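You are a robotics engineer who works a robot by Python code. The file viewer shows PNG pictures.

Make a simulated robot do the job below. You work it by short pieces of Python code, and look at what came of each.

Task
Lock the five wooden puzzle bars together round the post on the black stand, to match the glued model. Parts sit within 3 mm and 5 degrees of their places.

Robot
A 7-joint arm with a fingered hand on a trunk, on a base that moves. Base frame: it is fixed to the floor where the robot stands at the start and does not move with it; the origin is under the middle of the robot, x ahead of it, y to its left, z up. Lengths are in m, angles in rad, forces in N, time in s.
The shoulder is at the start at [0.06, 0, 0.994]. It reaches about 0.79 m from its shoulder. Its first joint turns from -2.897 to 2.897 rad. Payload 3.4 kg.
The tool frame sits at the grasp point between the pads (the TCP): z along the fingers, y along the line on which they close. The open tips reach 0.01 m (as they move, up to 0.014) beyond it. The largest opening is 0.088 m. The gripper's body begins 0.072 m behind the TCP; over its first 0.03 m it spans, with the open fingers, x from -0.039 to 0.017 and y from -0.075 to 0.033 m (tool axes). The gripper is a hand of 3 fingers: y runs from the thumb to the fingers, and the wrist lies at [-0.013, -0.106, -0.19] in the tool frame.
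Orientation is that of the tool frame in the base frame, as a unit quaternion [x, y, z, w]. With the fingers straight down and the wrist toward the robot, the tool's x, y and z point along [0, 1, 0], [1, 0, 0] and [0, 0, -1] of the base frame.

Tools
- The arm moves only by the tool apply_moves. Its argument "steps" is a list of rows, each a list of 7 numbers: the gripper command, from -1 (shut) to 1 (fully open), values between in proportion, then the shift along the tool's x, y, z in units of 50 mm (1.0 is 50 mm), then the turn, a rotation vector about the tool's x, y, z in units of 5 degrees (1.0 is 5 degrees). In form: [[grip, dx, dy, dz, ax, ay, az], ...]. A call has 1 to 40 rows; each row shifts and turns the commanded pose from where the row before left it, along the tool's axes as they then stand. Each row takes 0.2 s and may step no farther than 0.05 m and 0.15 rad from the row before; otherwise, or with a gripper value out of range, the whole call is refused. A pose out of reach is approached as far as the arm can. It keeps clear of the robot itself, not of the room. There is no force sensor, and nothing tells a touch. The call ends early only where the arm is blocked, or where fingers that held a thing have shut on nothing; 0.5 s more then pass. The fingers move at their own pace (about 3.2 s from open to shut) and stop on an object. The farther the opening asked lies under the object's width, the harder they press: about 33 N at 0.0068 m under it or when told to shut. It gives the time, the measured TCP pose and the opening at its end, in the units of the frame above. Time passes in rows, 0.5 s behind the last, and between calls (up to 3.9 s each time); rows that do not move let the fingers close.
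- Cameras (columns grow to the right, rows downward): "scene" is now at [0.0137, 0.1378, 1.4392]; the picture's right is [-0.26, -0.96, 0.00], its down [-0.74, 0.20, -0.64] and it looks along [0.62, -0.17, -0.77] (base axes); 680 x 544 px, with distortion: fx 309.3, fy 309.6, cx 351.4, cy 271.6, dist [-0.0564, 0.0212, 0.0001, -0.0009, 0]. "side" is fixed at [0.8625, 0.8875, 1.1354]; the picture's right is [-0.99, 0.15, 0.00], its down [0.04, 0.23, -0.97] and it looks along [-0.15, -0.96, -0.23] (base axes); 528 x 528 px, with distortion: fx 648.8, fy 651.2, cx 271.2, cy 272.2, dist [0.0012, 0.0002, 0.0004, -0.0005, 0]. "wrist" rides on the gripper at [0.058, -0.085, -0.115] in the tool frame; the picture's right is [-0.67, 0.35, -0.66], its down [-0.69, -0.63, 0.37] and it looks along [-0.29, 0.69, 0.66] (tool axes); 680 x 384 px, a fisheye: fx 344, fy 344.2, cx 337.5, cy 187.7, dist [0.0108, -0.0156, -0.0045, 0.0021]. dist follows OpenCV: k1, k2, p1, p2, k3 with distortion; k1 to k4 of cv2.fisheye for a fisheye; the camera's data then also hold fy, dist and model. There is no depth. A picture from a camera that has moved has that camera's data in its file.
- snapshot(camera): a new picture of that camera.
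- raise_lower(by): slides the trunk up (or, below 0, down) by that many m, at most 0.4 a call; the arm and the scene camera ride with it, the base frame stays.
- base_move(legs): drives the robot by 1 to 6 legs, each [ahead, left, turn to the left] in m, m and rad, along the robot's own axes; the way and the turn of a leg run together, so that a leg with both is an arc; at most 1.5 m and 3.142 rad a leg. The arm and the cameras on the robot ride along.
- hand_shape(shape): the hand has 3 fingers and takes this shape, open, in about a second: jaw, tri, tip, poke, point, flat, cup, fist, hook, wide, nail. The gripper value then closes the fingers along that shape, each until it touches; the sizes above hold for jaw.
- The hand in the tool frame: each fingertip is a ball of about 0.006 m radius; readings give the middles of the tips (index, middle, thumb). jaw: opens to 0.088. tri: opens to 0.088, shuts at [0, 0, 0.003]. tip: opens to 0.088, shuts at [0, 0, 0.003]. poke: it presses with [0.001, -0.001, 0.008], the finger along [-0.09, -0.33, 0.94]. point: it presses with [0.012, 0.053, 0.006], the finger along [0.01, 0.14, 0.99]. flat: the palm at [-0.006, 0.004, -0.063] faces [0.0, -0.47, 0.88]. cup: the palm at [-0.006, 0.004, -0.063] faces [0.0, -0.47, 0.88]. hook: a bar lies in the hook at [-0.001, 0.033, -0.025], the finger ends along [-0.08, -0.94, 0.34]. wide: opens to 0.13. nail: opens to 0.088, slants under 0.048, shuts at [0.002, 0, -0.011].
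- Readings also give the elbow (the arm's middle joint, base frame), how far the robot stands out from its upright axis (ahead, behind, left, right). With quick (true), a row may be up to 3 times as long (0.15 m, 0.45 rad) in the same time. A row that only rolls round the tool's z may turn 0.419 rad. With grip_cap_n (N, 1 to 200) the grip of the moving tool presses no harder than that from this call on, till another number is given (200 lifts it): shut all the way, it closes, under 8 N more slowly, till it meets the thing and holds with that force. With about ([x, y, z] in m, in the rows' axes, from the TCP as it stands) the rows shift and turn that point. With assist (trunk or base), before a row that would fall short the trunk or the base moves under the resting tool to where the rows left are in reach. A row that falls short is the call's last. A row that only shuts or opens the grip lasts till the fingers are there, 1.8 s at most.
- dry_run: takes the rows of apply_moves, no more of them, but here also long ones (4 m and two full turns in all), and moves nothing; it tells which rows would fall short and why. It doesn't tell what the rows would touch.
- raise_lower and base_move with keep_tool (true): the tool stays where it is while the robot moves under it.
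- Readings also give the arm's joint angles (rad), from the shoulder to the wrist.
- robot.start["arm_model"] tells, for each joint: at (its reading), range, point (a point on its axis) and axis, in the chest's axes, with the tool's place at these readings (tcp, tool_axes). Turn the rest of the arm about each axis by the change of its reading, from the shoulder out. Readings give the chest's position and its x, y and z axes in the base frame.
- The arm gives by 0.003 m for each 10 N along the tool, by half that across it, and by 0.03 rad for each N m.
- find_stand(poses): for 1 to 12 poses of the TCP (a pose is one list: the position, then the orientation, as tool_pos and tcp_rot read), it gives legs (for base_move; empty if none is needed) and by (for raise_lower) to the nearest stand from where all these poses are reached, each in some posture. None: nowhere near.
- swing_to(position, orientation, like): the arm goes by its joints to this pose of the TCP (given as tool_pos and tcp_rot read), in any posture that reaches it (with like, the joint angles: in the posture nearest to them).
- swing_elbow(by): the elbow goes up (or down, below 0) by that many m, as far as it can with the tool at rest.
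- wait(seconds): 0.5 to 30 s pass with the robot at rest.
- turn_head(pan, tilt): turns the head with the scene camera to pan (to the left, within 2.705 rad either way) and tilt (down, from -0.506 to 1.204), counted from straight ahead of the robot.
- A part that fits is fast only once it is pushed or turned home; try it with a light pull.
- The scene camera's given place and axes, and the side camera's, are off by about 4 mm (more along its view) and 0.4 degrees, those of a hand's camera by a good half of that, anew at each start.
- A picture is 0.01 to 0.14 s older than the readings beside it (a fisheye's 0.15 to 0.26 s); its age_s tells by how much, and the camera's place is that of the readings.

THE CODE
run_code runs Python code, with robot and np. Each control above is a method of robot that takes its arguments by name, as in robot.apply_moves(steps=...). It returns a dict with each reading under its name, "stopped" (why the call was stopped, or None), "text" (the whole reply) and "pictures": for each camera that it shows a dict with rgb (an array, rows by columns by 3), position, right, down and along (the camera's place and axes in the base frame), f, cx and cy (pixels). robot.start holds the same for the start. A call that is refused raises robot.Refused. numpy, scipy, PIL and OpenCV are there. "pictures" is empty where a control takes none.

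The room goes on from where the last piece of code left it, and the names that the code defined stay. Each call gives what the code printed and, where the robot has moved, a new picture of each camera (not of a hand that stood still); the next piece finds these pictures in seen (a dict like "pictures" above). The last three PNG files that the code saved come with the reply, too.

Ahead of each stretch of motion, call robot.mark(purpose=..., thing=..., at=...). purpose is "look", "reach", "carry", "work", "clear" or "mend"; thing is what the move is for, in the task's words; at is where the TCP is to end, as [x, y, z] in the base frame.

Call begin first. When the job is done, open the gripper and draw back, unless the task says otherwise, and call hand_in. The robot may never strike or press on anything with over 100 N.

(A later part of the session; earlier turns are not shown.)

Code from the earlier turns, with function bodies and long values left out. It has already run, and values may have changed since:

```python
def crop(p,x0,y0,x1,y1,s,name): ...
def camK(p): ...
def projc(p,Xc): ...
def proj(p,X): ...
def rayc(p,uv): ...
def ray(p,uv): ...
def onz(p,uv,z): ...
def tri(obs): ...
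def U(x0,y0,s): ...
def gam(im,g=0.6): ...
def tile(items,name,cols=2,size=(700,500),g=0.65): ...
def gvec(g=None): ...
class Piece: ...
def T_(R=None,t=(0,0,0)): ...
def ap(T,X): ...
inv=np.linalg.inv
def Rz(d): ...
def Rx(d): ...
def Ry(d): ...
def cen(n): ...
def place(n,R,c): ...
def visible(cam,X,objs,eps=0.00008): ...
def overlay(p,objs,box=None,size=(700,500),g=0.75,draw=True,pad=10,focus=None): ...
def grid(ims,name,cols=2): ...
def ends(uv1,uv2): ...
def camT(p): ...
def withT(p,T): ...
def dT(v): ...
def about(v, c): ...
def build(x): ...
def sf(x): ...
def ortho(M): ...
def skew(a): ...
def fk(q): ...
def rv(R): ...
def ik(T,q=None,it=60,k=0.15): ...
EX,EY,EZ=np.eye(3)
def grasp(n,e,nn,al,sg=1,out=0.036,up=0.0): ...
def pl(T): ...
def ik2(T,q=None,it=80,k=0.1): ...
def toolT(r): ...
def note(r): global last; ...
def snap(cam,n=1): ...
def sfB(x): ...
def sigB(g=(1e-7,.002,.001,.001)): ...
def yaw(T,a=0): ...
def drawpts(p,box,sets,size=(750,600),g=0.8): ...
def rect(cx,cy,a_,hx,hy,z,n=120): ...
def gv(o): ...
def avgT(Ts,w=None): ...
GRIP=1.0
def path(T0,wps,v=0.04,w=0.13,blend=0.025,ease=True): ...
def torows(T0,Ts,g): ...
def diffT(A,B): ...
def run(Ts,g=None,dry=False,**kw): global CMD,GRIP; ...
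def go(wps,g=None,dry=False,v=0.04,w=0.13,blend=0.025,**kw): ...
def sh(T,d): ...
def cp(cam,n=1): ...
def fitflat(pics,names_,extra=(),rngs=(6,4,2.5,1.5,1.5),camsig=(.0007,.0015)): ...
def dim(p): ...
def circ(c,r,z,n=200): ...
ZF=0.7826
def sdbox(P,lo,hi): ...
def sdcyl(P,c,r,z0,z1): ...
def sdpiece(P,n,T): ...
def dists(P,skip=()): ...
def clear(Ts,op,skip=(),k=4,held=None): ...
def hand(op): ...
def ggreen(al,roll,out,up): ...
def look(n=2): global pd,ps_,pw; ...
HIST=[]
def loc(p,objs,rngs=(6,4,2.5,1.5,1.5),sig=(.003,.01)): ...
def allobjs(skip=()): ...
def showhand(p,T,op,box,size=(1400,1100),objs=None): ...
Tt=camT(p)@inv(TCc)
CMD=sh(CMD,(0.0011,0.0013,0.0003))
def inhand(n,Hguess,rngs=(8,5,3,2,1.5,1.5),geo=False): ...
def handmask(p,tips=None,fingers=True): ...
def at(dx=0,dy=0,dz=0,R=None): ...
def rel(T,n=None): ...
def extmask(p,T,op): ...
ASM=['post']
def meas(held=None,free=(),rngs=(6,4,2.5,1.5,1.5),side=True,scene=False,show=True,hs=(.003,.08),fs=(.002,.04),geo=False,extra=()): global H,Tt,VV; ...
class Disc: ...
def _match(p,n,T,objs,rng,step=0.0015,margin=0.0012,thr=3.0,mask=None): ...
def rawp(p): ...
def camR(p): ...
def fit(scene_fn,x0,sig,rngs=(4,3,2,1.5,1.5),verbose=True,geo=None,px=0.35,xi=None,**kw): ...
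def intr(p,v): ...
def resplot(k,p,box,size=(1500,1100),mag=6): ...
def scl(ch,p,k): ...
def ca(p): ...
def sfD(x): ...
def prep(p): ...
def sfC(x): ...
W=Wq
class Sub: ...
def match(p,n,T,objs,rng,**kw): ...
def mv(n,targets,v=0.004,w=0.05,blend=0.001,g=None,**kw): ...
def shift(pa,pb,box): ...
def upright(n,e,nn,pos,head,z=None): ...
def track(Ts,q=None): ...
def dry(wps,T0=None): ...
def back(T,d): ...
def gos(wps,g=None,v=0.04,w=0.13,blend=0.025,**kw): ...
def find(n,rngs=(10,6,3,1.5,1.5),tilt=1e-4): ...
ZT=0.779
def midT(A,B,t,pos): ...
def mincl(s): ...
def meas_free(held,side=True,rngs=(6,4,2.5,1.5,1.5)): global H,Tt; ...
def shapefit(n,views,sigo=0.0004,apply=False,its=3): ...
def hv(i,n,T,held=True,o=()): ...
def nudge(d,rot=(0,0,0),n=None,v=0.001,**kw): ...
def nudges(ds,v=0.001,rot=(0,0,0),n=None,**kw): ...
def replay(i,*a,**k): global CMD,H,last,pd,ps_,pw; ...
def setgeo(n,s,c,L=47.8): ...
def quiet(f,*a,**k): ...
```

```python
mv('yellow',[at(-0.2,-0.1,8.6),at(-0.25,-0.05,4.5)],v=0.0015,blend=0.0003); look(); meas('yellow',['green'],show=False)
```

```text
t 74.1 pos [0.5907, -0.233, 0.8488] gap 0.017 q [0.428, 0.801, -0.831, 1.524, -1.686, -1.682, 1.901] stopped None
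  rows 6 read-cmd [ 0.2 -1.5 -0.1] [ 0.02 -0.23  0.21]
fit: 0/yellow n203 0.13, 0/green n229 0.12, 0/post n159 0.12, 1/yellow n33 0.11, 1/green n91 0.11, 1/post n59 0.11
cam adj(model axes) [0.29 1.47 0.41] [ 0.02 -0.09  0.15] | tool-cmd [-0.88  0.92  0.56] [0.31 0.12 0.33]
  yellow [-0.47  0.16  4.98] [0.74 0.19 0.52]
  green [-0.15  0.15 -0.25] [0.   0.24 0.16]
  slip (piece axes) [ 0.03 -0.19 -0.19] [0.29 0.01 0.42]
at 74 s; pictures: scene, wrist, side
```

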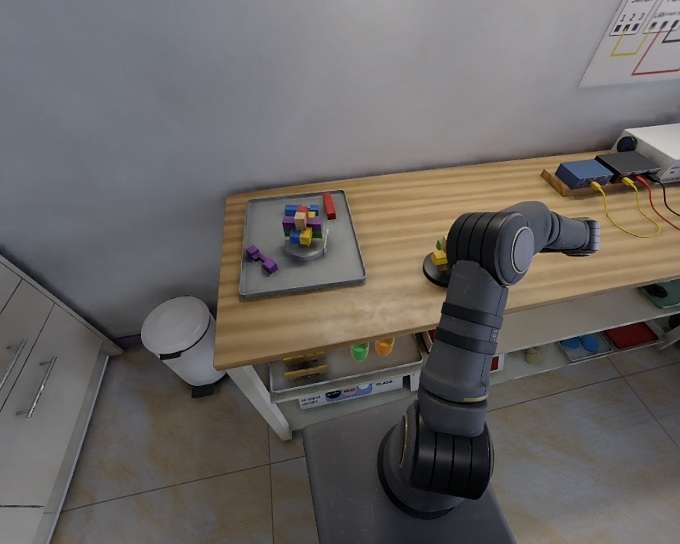

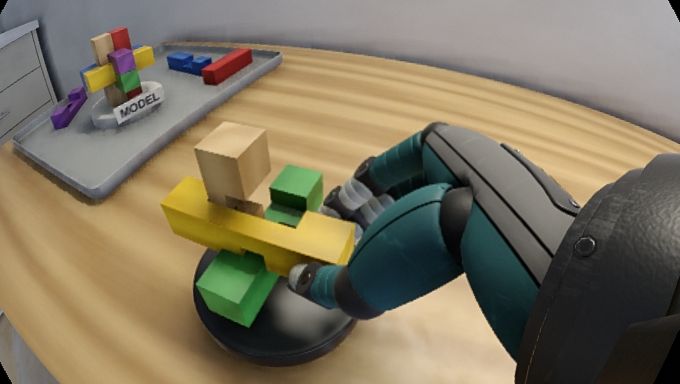

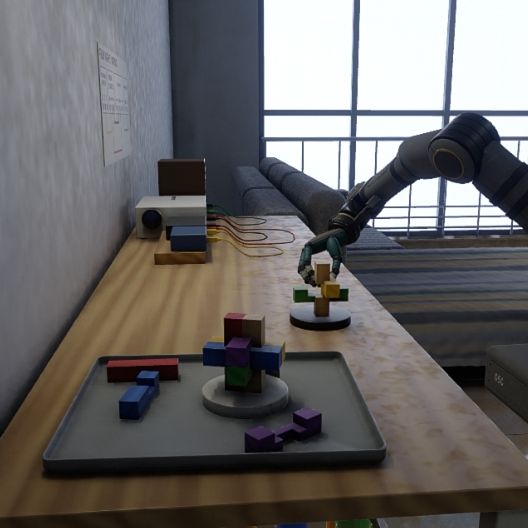

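```python
mv('yellow',at(-0.25,-0.15,-0.6),v=0.002); look(); meas('yellow',['green']); print(last['fingertips'])
```

```text
t 75.2 pos [0.5903, -0.2325, 0.8436] gap 0.017 q [0.421, 0.801, -0.834, 1.539, -1.686, -1.665, 1.899] stopped None
  rows 5 read-cmd [ 0.4 -0.8  0.2] [-0.06 -0.41 -0.01]
fit: 0/yellow n198 0.11, 0/green n250 0.11, 0/post n178 0.11, 1/yellow n40 0.21, 1/green n92 0.18, 1/post n53 0.10
cam adj(model axes) [-0.7   0.16 -0.75] [-0.09  0.01  0.21] | tool-cmd [-0.71  1.44  0.57] [ 0.42 -0.    0.08]
  yellow [-0.    0.32 -0.45] [ 0.26  0.05 -0.11]
  green [-0.13  0.27 -0.5 ] [-0.04  1.74  0.23]
  slip (piece axes) [ 0.08 -0.19  0.2 ] [0.14 0.18 0.14]
[[0.0045, 0.0154, 0.0031], [-0.011, 0.0148, 0.0032], [-0.0008, -0.0149, 0.0018]]
at 75 s; pictures: scene, wrist, side, a.png
```

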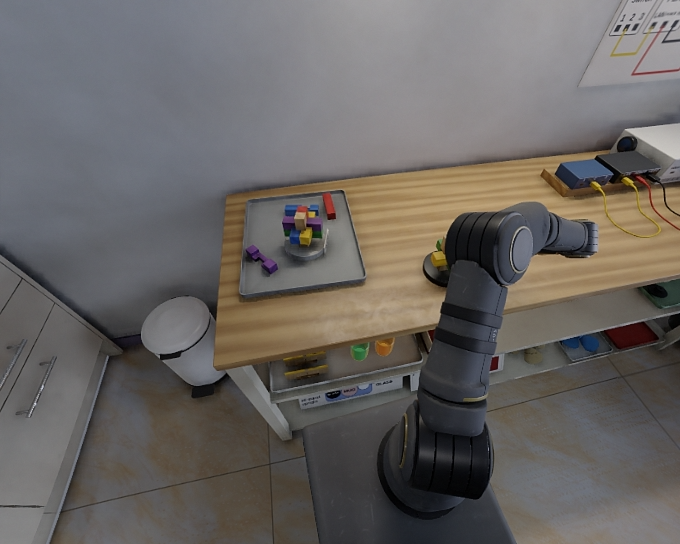

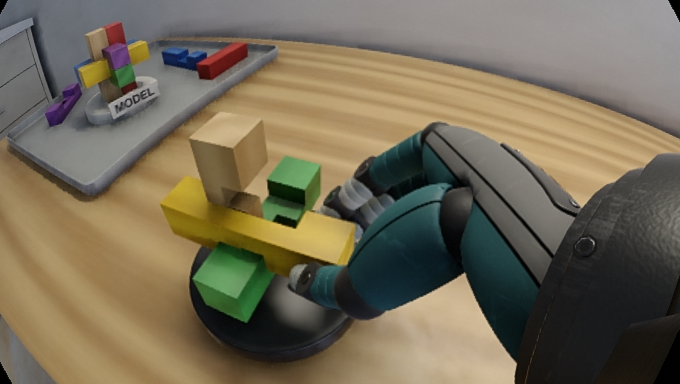

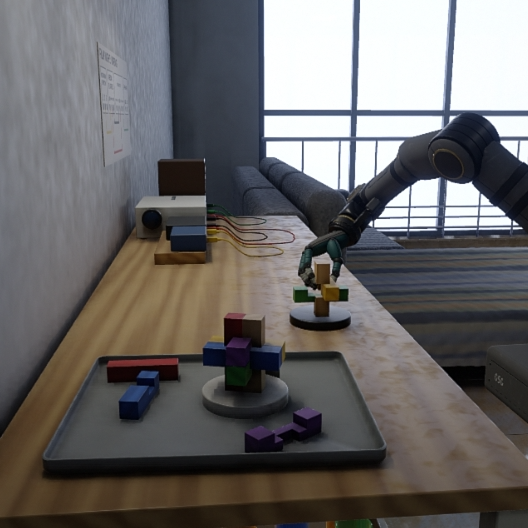

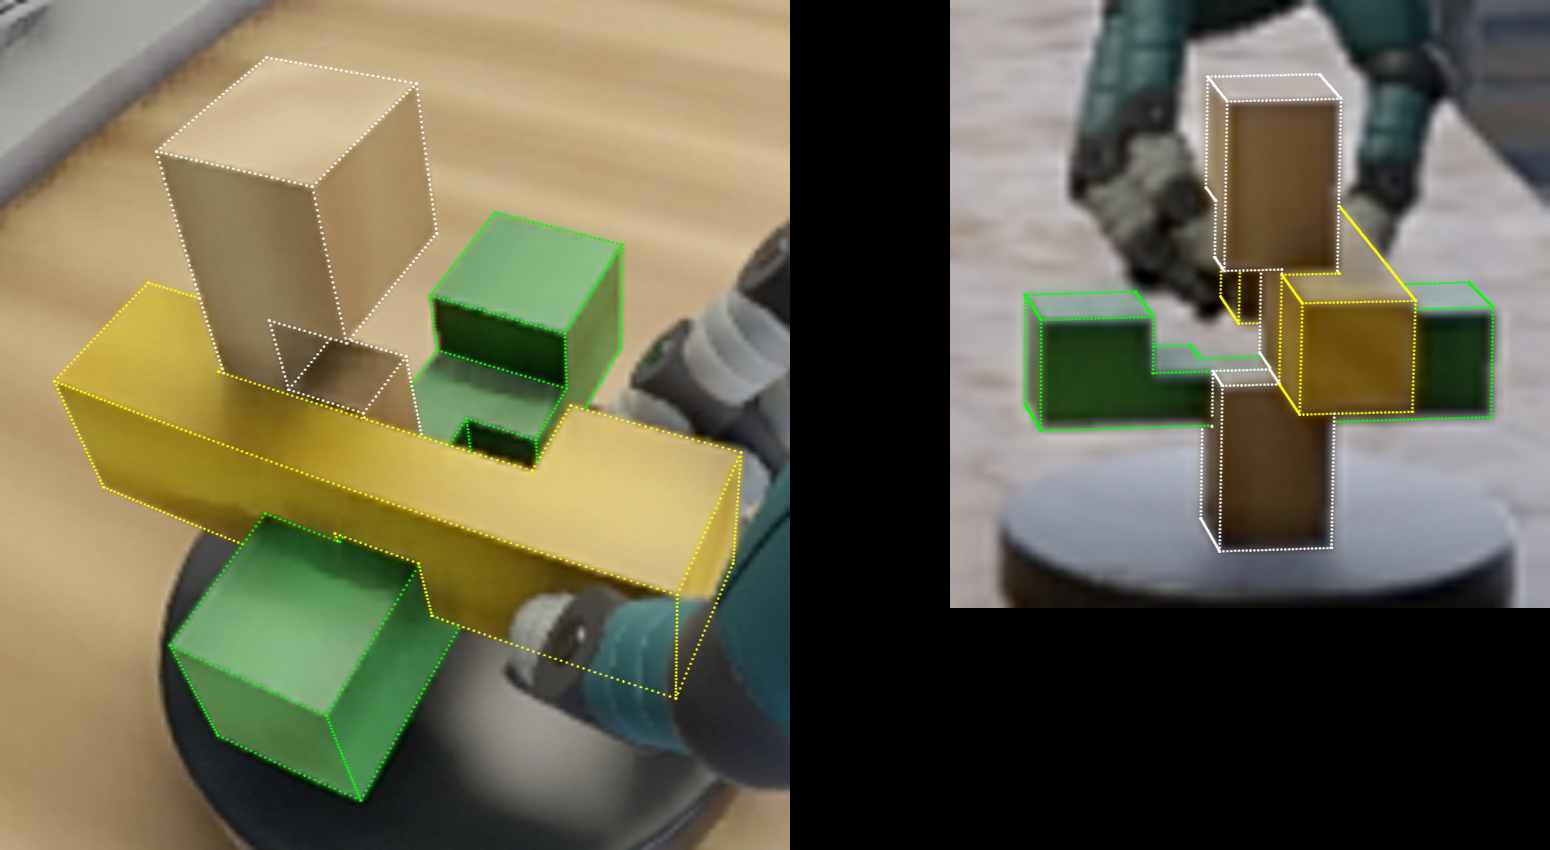

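```python
nudges([(0,-0.35,-0.35)])
robot.mark(purpose='clear',thing='yellow puzzle bar',at=CMD[:3,3].tolist())
r=run([CMD]*4,[gv(0.018),gv(0.0215),gv(0.025),gv(0.038)]); ASM.append('yellow'); look(); meas(None,['yellow','green'])
```

```text
t 76.0 pos [0.5901, -0.2336, 0.8445] gap 0.017 q [0.422, 0.803, -0.833, 1.539, -1.686, -1.665, 1.895] stopped None
  rows 2 read-cmd [ 0.6 -1.9  1.4] [-0.06 -0.41 -0.01]
t 77.6 pos [0.5901, -0.2337, 0.8442] gap 0.0359 q [0.422, 0.803, -0.833, 1.539, -1.686, -1.665, 1.895] stopped None
  rows 4 read-cmd [ 0.6 -2.   1.1] [-0.06 -0.41 -0.01]
fit: 0/yellow n181 0.12, 0/green n251 0.10, 0/post n180 0.13, 1/yellow n36 0.24, 1/green n94 0.16, 1/post n78 0.09
cam adj(model axes) [-0.65  0.83 -0.8 ] [ 0.03 -0.04  0.17] | tool-cmd [-0.48  1.37 -0.52] [ 0.41 -0.06  0.08]
  yellow [-0.12  0.32 -0.94] [-0.38  1.75  0.17]
  green [ 0.08  0.09 -0.33] [ 0.03  1.83 -0.11]
at 78 s; pictures: scene, wrist, side, a.png
```

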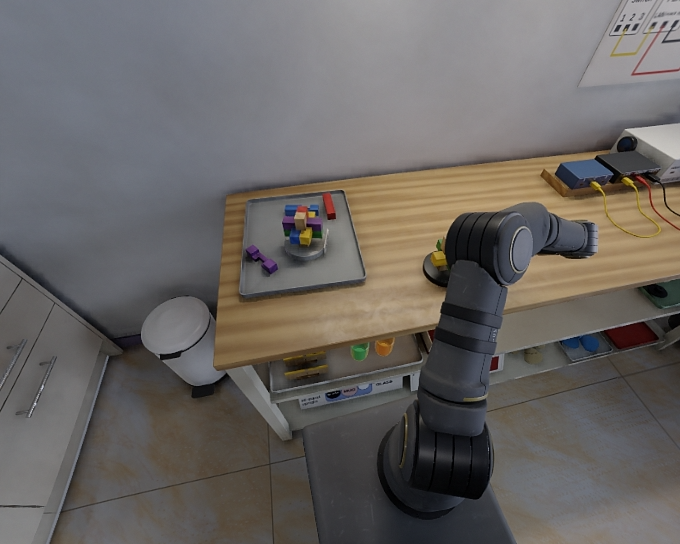

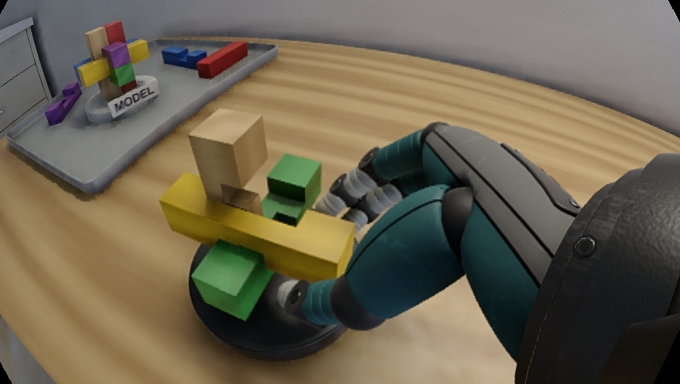

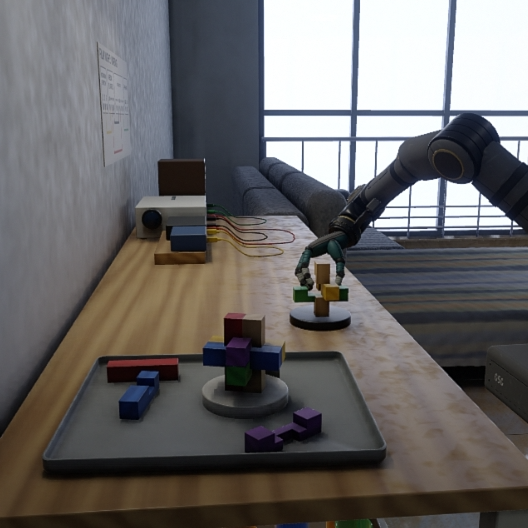

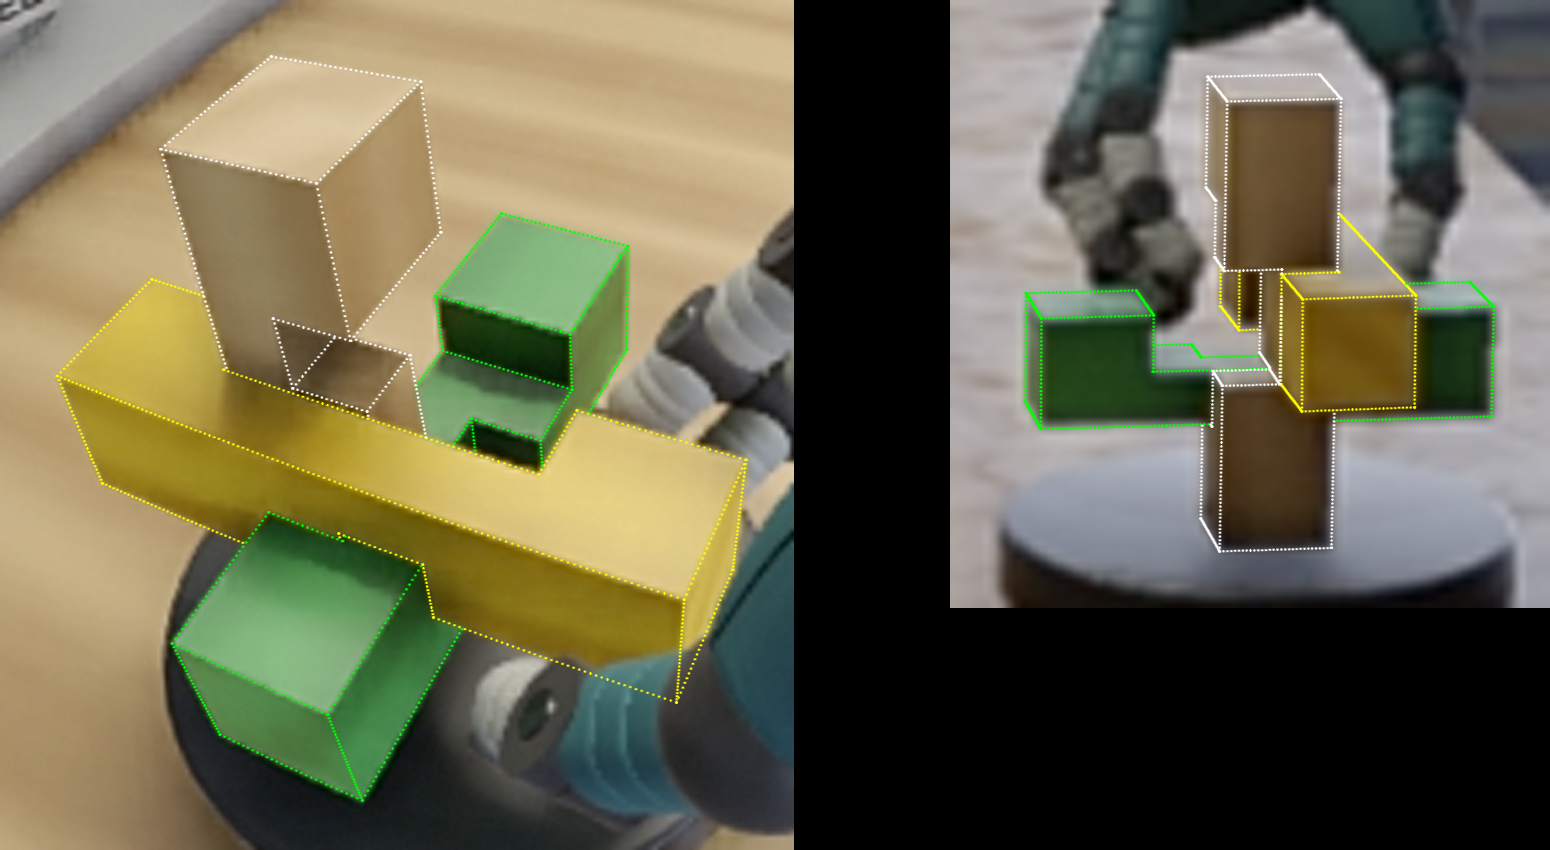

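```python
for al in (30,35,40):
    G=grasp('blue',EX,-EY,al,up=0.002); print(al,clear([sh(W['blue']@G,(0,0,z)) for z in (0,.01,.025)],0.036,('blue',),k=5))
G1=grasp('blue',EX,-EY,35,up=0.002); G2=grasp('blue',EX,EZ,40,out=0.0375,up=-0.001); Tb=W['blue']@G1; pre=sh(back(Tb,0.008),(0,0,0.022))
T1=back(CMD,0.035)
wps=[sh(T1,(0.03,-0.02,0.05)),midT(CMD,Tb,0.7,(0.82,-0.10,0.92)),sh(pre,(0,-0.03,0.04)),pre]
print(clear(path(Tt,[back(Tt,0.035)],v=.003),0.036),'|',clear(path(T1,wps,v=.01),0.036))
base=[T1]+wps+[Tb,sh(Tb,(0,0,0.05))]
for pos,hd in (((0.70,-0.06),170),((0.76,-0.08),165),((0.76,-0.08),150),((0.74,-0.14),160)):
    Tu=upright('blue',EX,-EY,pos,hd); print(pos,hd,clear(Tu@G1,.04,('blue',),k=2),'|',clear(Tu@G2,.04,('blue',),k=2))
    dry(base+[sh(Tu@G1,(0,0,.04)),Tu@G1,Tu@G2,sh(Tu@G2,(0,0,.05)),at(90,30,60)@G2,at(60,0,0)@G2,at(18,20)@G2])
```

```text
30 middle-red 0.0 middle-floor 2.2 cam-model 24.8 middle-rim 35.4 thumb-mstand 41.2
35 middle-red -2.2 middle-floor 1.7 cam-model 27.7 middle-rim 34.9 thumb-mstand 41.3
40 middle-red -4.3 middle-floor 1.3 cam-model 32.4 middle-rim 34.4 thumb-mstand 41.4
index-yellow 5.6 thumb-green 15.3 index-post 26.7 middle-stand 33.4 | middle-blue 12.0 middle-red 15.0 middle-yellow 18.1 middle-floor 30.3
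(0.7, -0.06) 170 cam-yellow 31.5 cam-post 45.1 | index-floor 73.4 index-rim 75.3
every row is in reach

(0.76, -0.08) 165 cam-yellow 10.1 cam-post 15.6 | cam-model 32.1 cam-sign 64.3
every row is in reach

(0.76, -0.08) 150 cam-yellow 42.3 cam-post 59.5 | cam-model 5.7 cam-sign 62.0
every row is in reach

(0.74, -0.14) 160 cam-post -1.9 cam-yellow 9.0 | cam-model 62.1 index-floor 73.4
every row is in reach
at 78 s; pictures: scene, wrist, side
```

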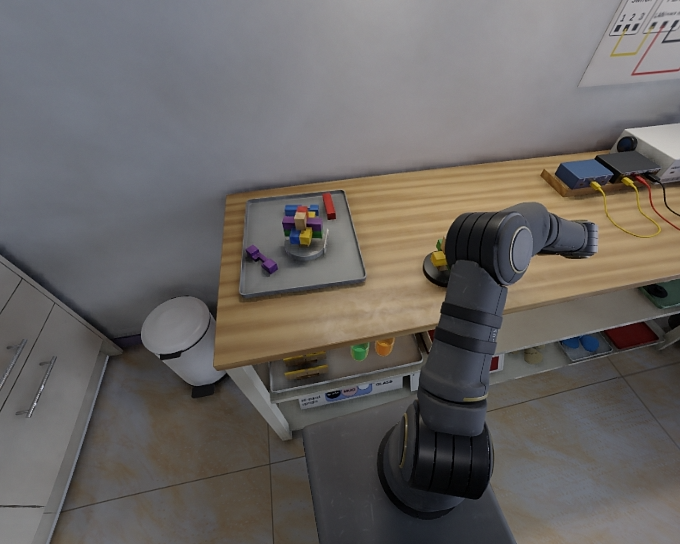

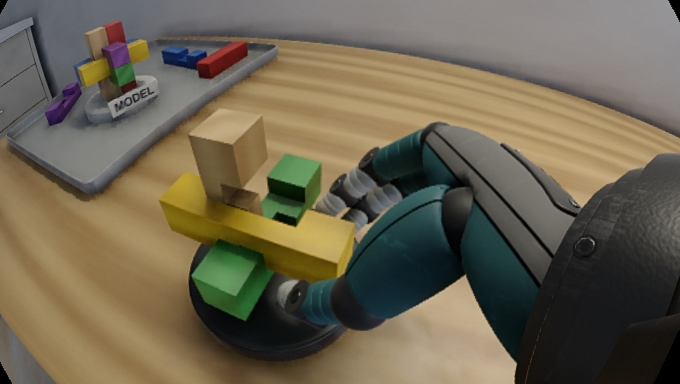

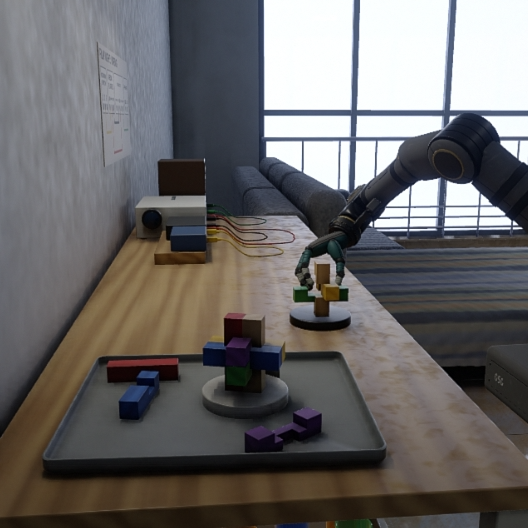

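```python
for al in (20,24,27):
    G=grasp('blue',EX,-EY,al,out=0.0345,up=0.003); print(al,clear([sh(W['blue']@G,(0,0,z)) for z in (0,.01,.025)],0.034,('blue',),k=4))
G1=grasp('blue',EX,-EY,24,out=0.0345,up=0.003); Tb=W['blue']@G1; pre=sh(back(Tb,0.005),(0,0,0.024))
wps=[sh(T1,(0.03,-0.02,0.05)),midT(CMD,Tb,0.7,(0.83,-0.10,0.92)),sh(pre,(0,-0.03,0.04)),pre]
print(clear(path(T1,wps,v=.01),0.036))
base=[T1]+wps+[Tb,sh(Tb,(0,0,0.05))]
for pos,hd,z in (((0.68,0.05),180,ZF),((0.68,0.05),195,ZF),((0.68,-0.045),165,ZT),((0.68,-0.045),155,ZT)):
    Tu=upright('blue',EX,-EY,pos,hd,z); print(pos,hd,clear(path(Tu@G1,[Tu@G2]),.05,('blue',),k=3))
    dry(base+[sh(Tu@G1,(0,0,.04)),Tu@G1,Tu@G2,sh(Tu@G2,(0,0,.05)),at(90,30,60)@G2,at(60,0,0)@G2,at(18,20)@G2])
```

```text
20 middle-floor 4.3 middle-red 5.7 cam-model 23.7 middle-rim 36.7
24 middle-floor 3.8 middle-red 4.3 cam-model 24.7 middle-rim 36.4
27 middle-red 3.1 middle-floor 3.5 cam-model 25.0 middle-rim 36.2
middle-blue 13.6 middle-yellow 18.0 middle-red 19.5 middle-floor 32.4
(0.68, 0.05) 180 index-model 25.9 index-sign 47.7 cam-floor 58.1
would fall short: row 4, 7 (row 4: joint 7 at its end (1 is at the shoulder); short by 0.008 m and 0.0 rad; another posture of the arm reaches the last pose; with assist the robot looks for a place from which the rows are in reach)

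(0.68, 0.05) 195 middle-model 29.7 index-sign 47.5 cam-floor 58.1
would fall short: row 4, 7 (row 4: joint 7 at its end (1 is at the shoulder); short by 0.008 m and 0.0 rad; another posture of the arm reaches the last pose; with assist the robot looks for a place from which the rows are in reach)

(0.68, -0.045) 165 index-rim 53.3 cam-floor 54.5 cam-yellow 70.3
would fall short: row 4, 7 (row 4: joint 7 at its end (1 is at the shoulder); short by 0.008 m and 0.0 rad; another posture of the arm reaches the last pose; with assist the robot looks for a place from which the rows are in reach)

(0.68, -0.045) 155 index-rim 53.4 cam-floor 54.5 cam-model 61.0
would fall short: row 4, 7 (row 4: joint 7 at its end (1 is at the shoulder); short by 0.008 m and 0.0 rad; another posture of the arm reaches the last pose; with assist the robot looks for a place from which the rows are in reach)
at 78 s; pictures: scene, wrist, side
```

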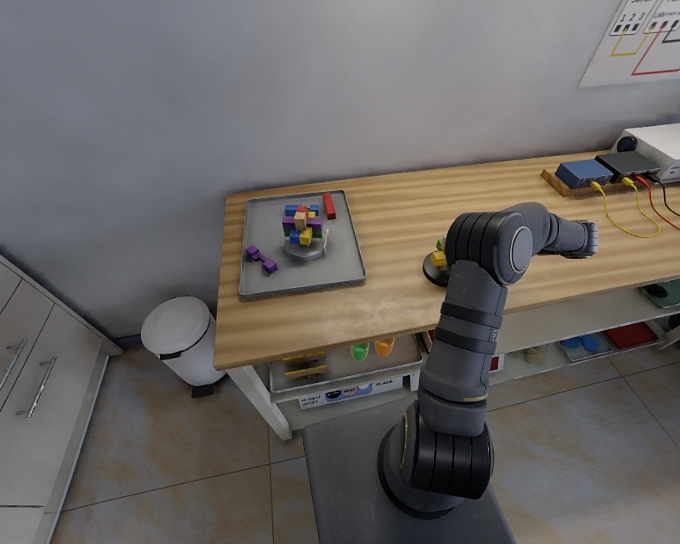

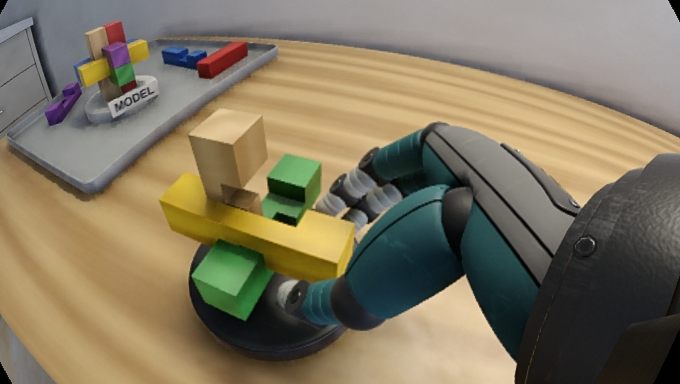

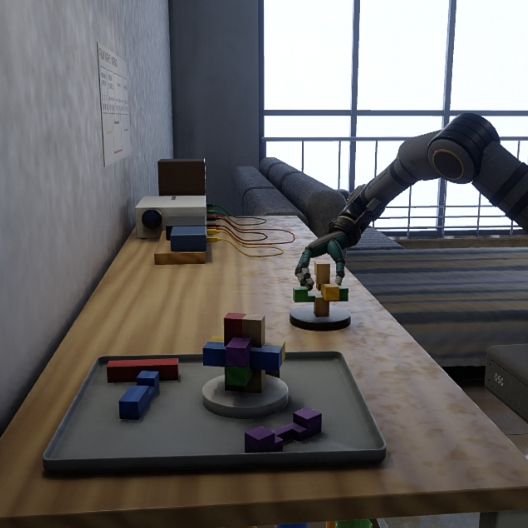

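```python
G1=grasp('blue',EX,-EY,28,out=0.034,up=0.003); Tb=W['blue']@G1; pre=sh(back(Tb,0.012),(0,0,0.016))
print(clear([sh(Tb,(0,0,z)) for z in (0,.01)]+path(pre,[Tb],v=.003),0.034,('blue',),k=4))
wps=[sh(T1,(0.03,-0.02,0.05)),midT(CMD,Tb,0.7,(0.82,-0.10,0.90)),sh(pre,(-0.015,-0.035,0.022)),pre]
print(clear(path(T1,wps,v=.01),0.034))
base=[T1]+wps+[Tb,sh(Tb,(-0.003,-0.004,0.035)),sh(Tb,(-0.03,-0.10,0.06))]
for pos,hd,z in (((0.68,-0.05),165,ZT),((0.68,-0.05),175,ZT)):
    Tu=upright('blue',EX,-EY,pos,hd,z); print(pos,hd,clear(path(Tu@G1,[Tu@G2]),.05,('blue',),k=3))
    dry(base+[sh(Tu@G1,(0,0,.04)),Tu@G1,Tu@G2,sh(Tu@G2,(0,0,.05)),at(90,30,60)@G2,at(60,0,0)@G2,at(18,20)@G2])
```

```text
middle-red 3.0 middle-floor 3.4 cam-model 25.1 middle-rim 36.1
middle-blue 11.1 middle-red 15.0 middle-yellow 17.5 middle-floor 30.0
(0.68, -0.05) 165 index-rim 53.9 cam-floor 63.8 cam-yellow 67.8
every row is in reach

(0.68, -0.05) 175 cam-yellow 44.8 cam-green 50.8 index-rim 54.0
every row is in reach
at 78 s; pictures: scene, wrist, side
```

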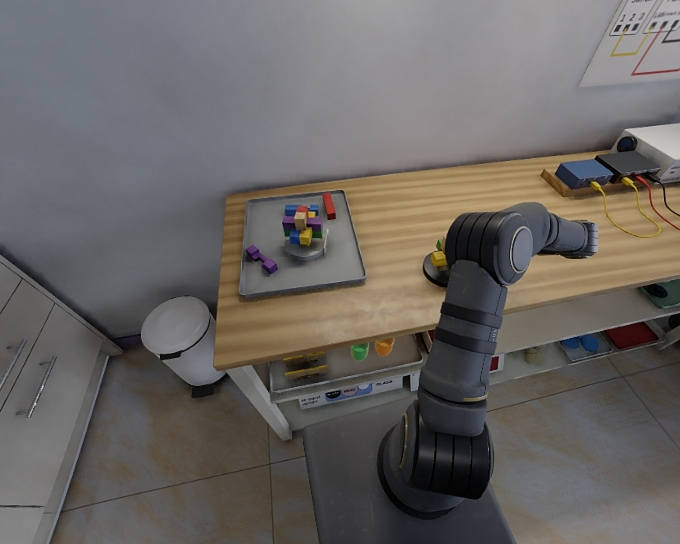

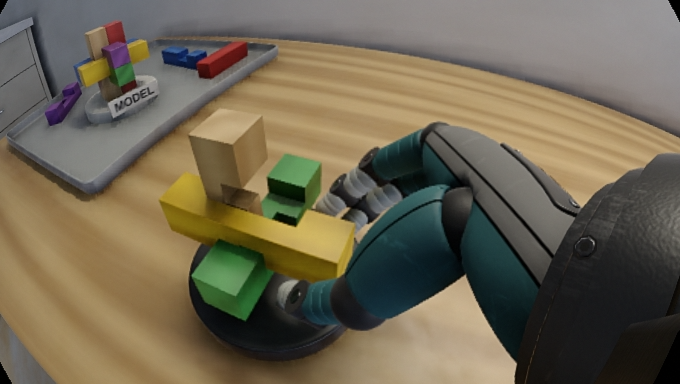

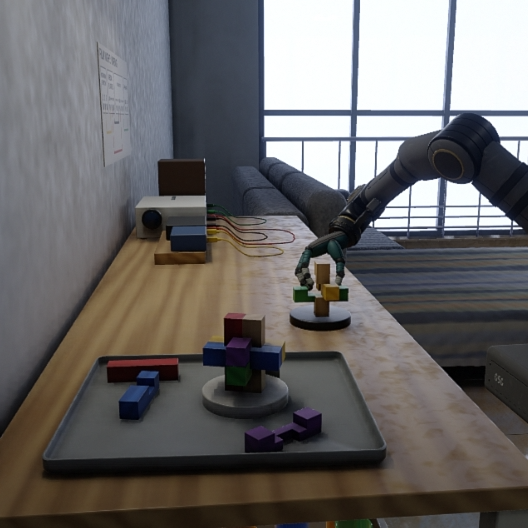

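```python
robot.mark(purpose='clear',thing='yellow puzzle bar',at=T1[:3,3].tolist()); run(path(CMD,[T1],v=0.018,ease=False))
robot.mark(purpose='reach',thing='blue puzzle bar',at=Tb[:3,3].tolist())
gos(wps,gv(0.034),v=0.045); look(); Wb=find('blue'); print(last['elbow'])
```

```text
t 78.6 pos [0.5886, -0.2565, 0.8678] gap 0.0362 q [0.494, 0.824, -0.836, 1.403, -1.691, -1.728, 1.974] stopped None
  rows 2 read-cmd [ 0.9 -0.5 -0.4] [-0.17 -0.3  -0.05]
t 82.4 pos [0.902, 0.0696, 0.8287] gap 0.0353 q [-0.319, 1.134, -0.892, 0.862, -1.737, -0.827, 2.951] stopped None
  rows 14 read-cmd [ 1.9 -1.9  1.6] [ 0.1  -0.1   0.13]
fit: 0/blue n254 0.13
shift [-1.72 -1.76 -2.25] [0.3  0.31 0.09]
[0.4718, 0.0738, 1.0123]
at 82 s; pictures: scene, wrist, side, a.png
```

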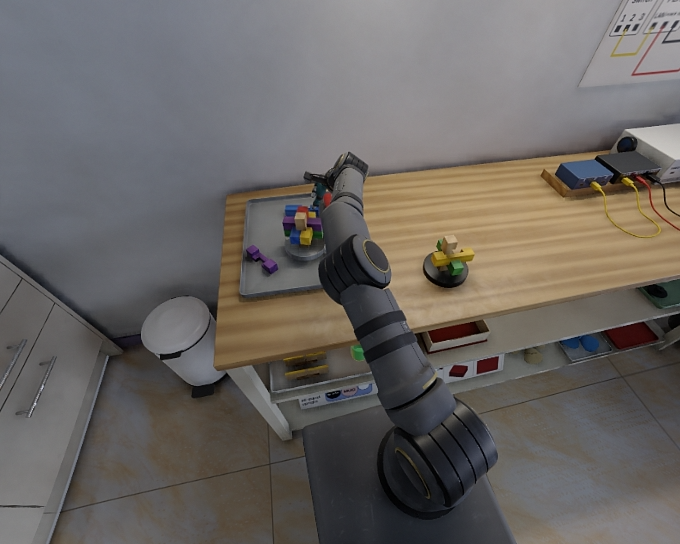

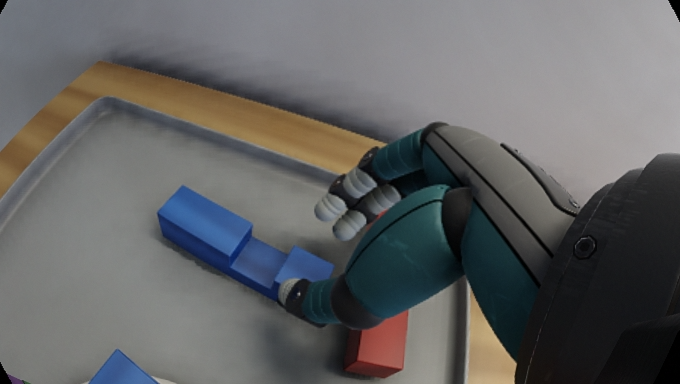

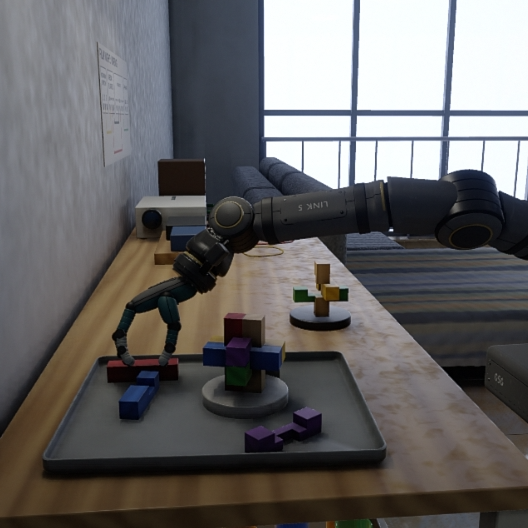

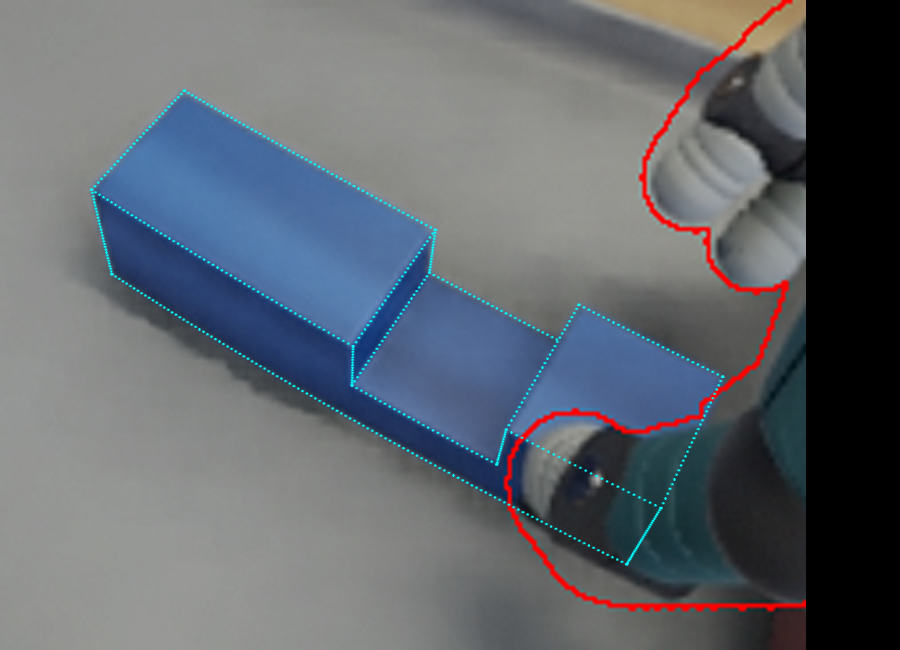

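```python
Tb=sh(W['blue'],(-0.0017,-0.0015,-0.002))@G1
Ts=path(CMD,[sh(Tb,(0,0,0.008)),Tb],v=0.011,blend=0.005); run(Ts+[Tb,Tb],[GRIP]*(len(Ts)+1)+[-1],grip_cap_n=20); print(last['fingertips'])
Tu=upright('blue',EX,-EY,(0.68,-0.055),165)
robot.mark(purpose='carry',thing='blue puzzle bar',at=(Tu@G1)[:3,3].tolist())
go([sh(Tb,(-0.003,-0.004,0.038)),sh(Tb,(-0.008,-0.025,0.048))],v=0.025,blend=0.01)
look(); H=inhand('blue',inv(G1))
```

```text
t 84.9 pos [0.9013, 0.0732, 0.7993] gap 0.0182 q [-0.326, 1.164, -0.859, 0.897, -1.698, -0.775, 2.892] stopped None
  rows 6 read-cmd [ 1.5 -2.3  0.8] [ 0.1  -0.1   0.13]
[[0.0051, 0.0137, 0.0028], [-0.0088, 0.0139, 0.0036], [-0.0001, -0.0173, 0.002]]
t 86.2 pos [0.8932, 0.0476, 0.8475] gap 0.0169 q [-0.304, 1.079, -0.902, 0.913, -1.738, -0.869, 2.906] stopped None
  rows 4 read-cmd [ 1.4 -2.9  1. ] [ 0.1  -0.1   0.13]
fit: 0/blue n245 0.14
in-hand change (tool axes) mm [ 1.31 -0.38  1.78] deg [ 1.26 -1.16 -0.59] sd [0.04 0.1  0.18] [0.09 0.17 0.1 ]
tips on piece [[31.0, -6.5, 13.8], [43.9, 1.0, 13.4], [35.0, -4.5, -17.7]]
at 86 s; pictures: scene, wrist, side, a.png
```

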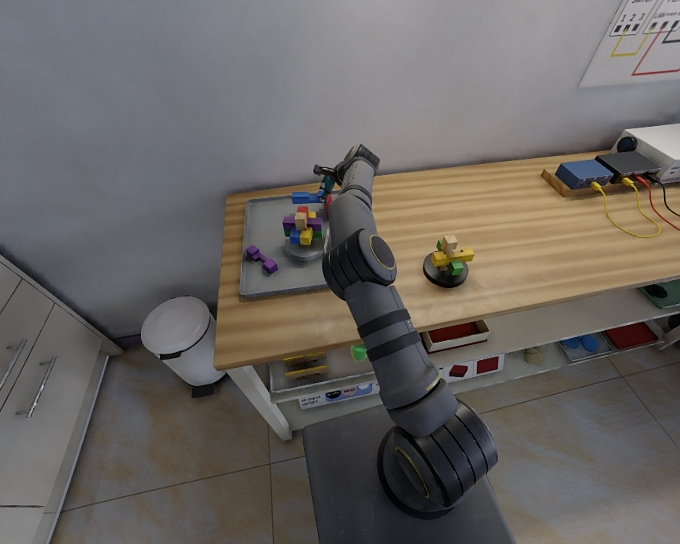

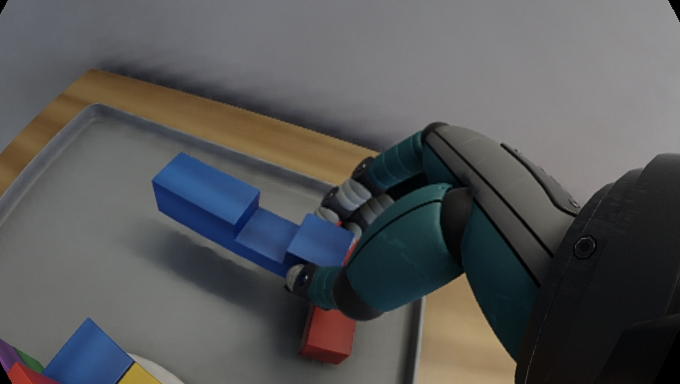

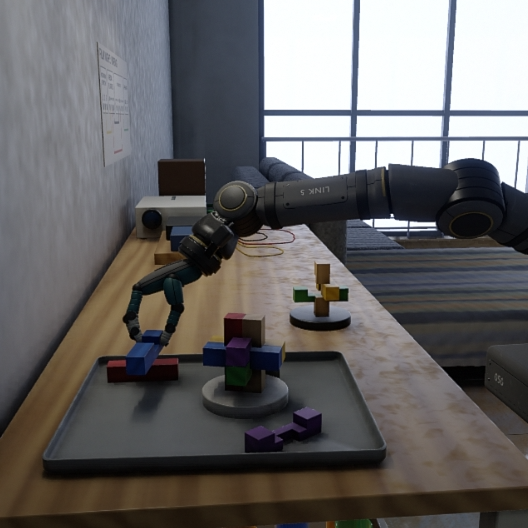

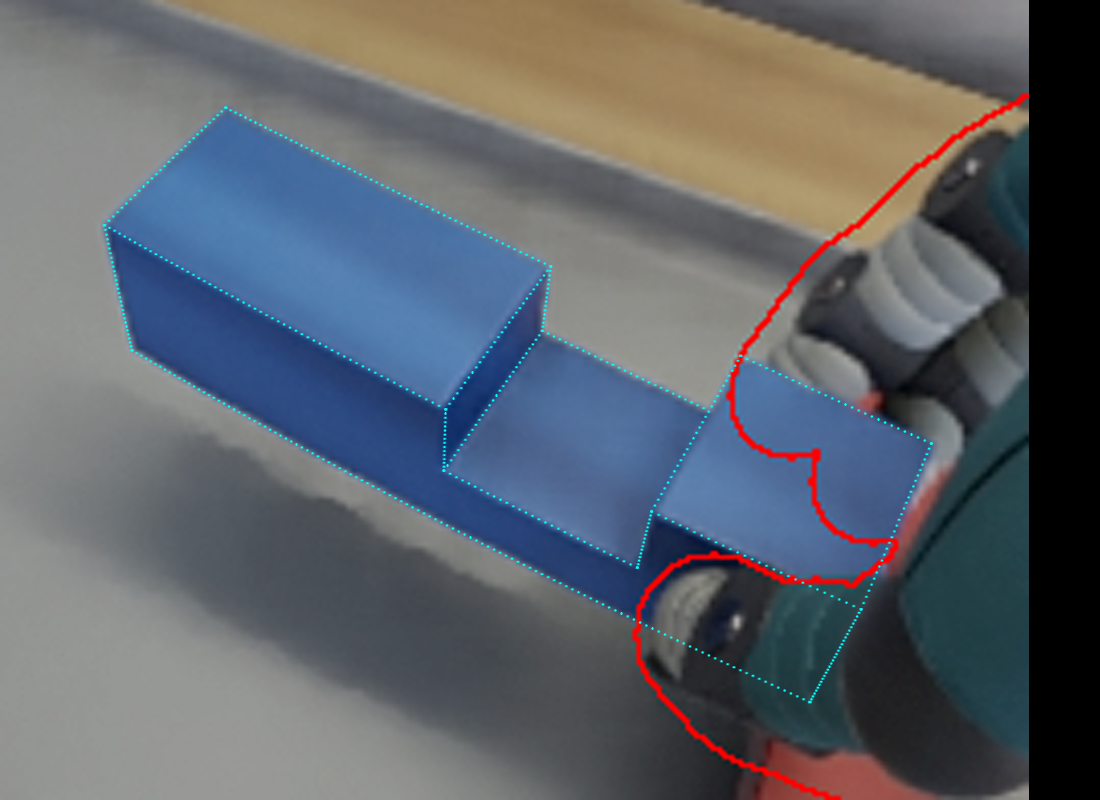

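```python
nH=len(HIST); _=shapefit('blue',[hv(nH-2,'blue',Wb,False),hv(nH-1,'blue',H)])
setgeo('blue',.4,.4,47.6); H=inhand('blue',H,rngs=(3,1.5,1.5)); Hi=inv(H)
Te=sh(Tu@Hi,(0,0,0.006))
wps=[midT(CMD,Te,0.15,(0.86,-0.06,0.90)),midT(CMD,Te,0.8,(0.72,-0.055,0.93)),sh(Te,(0,0,0.025)),Te]
s_=clear(path(CMD,wps,v=.01,w=.0325),0.022,('blue',),held=('blue',H),k=5); print(s_); go(wps,dry=True)
assert mincl(s_)>5
```

```text
x [-47.8   -0.36  24.43  47.8 ] +- [0.03 0.07 0.1  0.03]
y [ 0.18 12.24 23.76] +- [0.25 0.24 0.25]
z [-11.63  11.61] +- [0.4 0.4]
before [0.133, 0.165] after [0.116, 0.102]
fit: 0/blue n234 0.09
in-hand change (tool axes) mm [ 0.37 -1.39 -2.42] deg [-0.31 -1.06  0.51] sd [0.03 0.09 0.17] [0.09 0.14 0.08]
tips on piece [[30.1, -3.7, 15.5], [42.9, 4.1, 15.3], [34.4, -1.6, -15.9]]
held-floor 6.2 held-red 27.3 held-rim 37.5 thumb-model 54.0 cam-yellow 55.6
19 rows: every row is in reach
fingertips at the last pose, as now bent (base frame): [[0.681, -0.041, 0.863], [0.688, -0.043, 0.876], [0.675, -0.071, 0.867]]
at 86 s; pictures: scene, wrist, side, a.png
```

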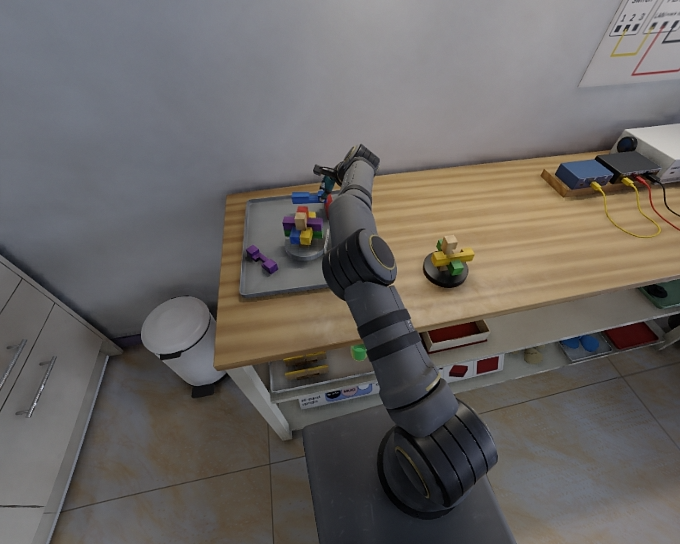

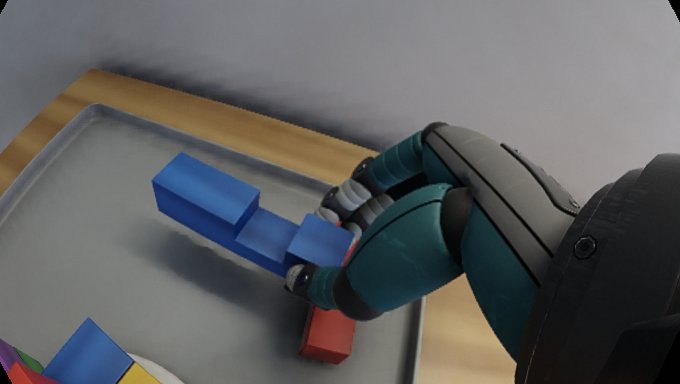

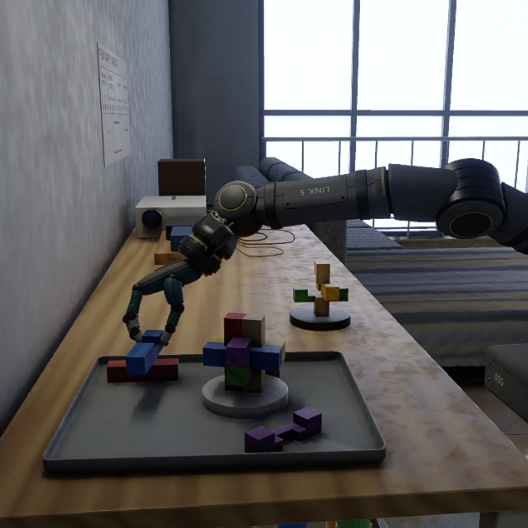

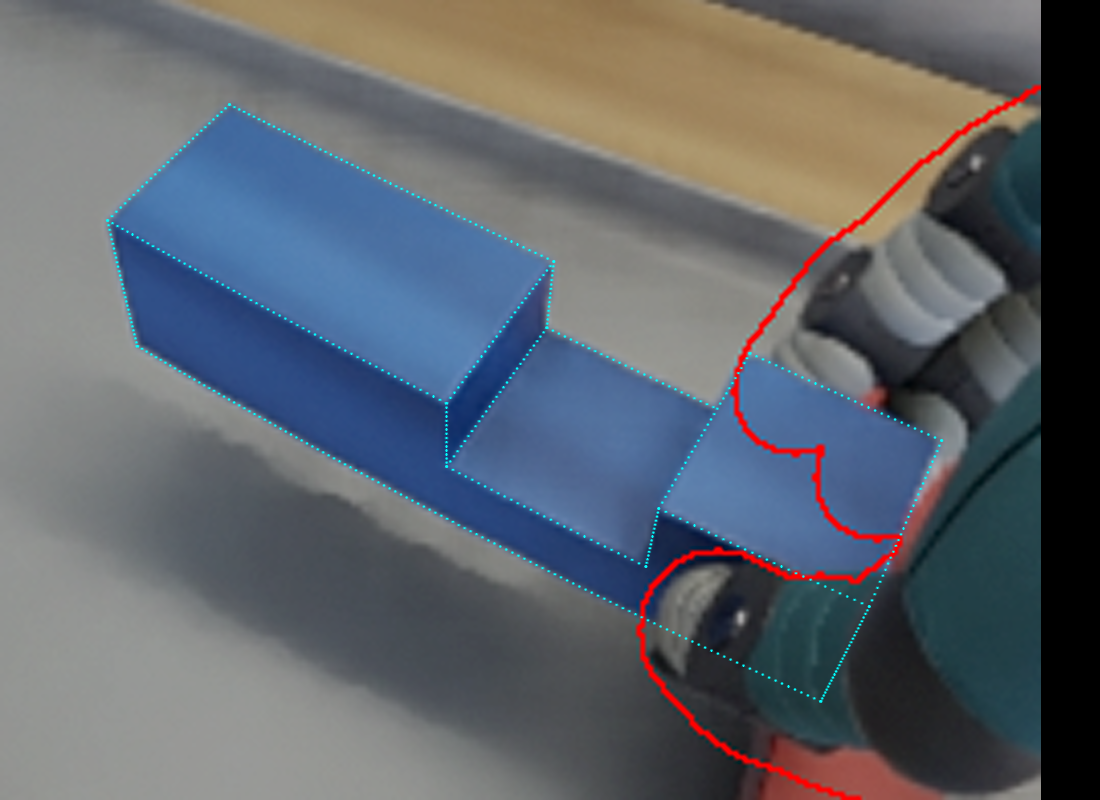

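```python
gos(wps); look(); meas_free('blue'); print(diffT(W['blue'],Tu))
ZT=0.7787
c=ap(W['blue'],cen('blue')); Tu=upright('blue',EX,-EY,c[:2],yaw(W['blue'],1)+180,ZT-0.0002)
if abs(diffT(W['blue'],Tu)[1]).max()<8:
    mv('blue',Tu,v=0.004); look(); meas_free('blue'); print(diffT(W['blue'],Tu))
```

```text
t 91.3 pos [0.6779, -0.0549, 0.8674] gap 0.0167 q [-0.389, 0.206, -0.909, 2.271, -1.33, -0.997, -0.382] stopped None
  rows 20 read-cmd [ 1.1 -2.2 -0.8] [ 0.14 -0.17 -0.14]
fit: 0/blue n246 0.13, 0/purple n187 0.21, 0/red n54 0.15, 1/blue n71 0.05
slip [0.34 0.38 0.86] [-0.14  0.86  0.8 ] tool-cmd [ 0.83 -1.23 -1.44] [ 0.38 -0.35 -0.03]
centre [ 0.6816 -0.0553  0.8317] lowest 0.7837479516749772
(array([ 1.6425, -0.2335,  5.0319]), array([ 1.4193,  0.2009, -0.1612]))
t 92.2 pos [0.6782, -0.0538, 0.863] gap 0.0167 q [-0.396, 0.211, -0.904, 2.283, -1.309, -0.983, -0.422] stopped None
  rows 3 read-cmd [ 1.5 -2.   0.3] [ 0.13 -0.31 -0.27]
fit: 0/blue n244 0.11, 0/purple n203 0.24, 0/red n54 0.07, 1/blue n68 0.04
slip [ 0.06 -0.26 -0.13] [-0.14  0.14 -0.09] tool-cmd [ 1.14  0.22 -0.11] [ 0.25 -0.08 -0.07]
centre [ 0.6815 -0.0539  0.8276] lowest 0.7799991693351035
(array([-0.1287,  1.38  ,  1.3664]), array([-0.0209,  0.1455, -0.1878]))
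at 92 s; pictures: scene, wrist, side, a.png
```

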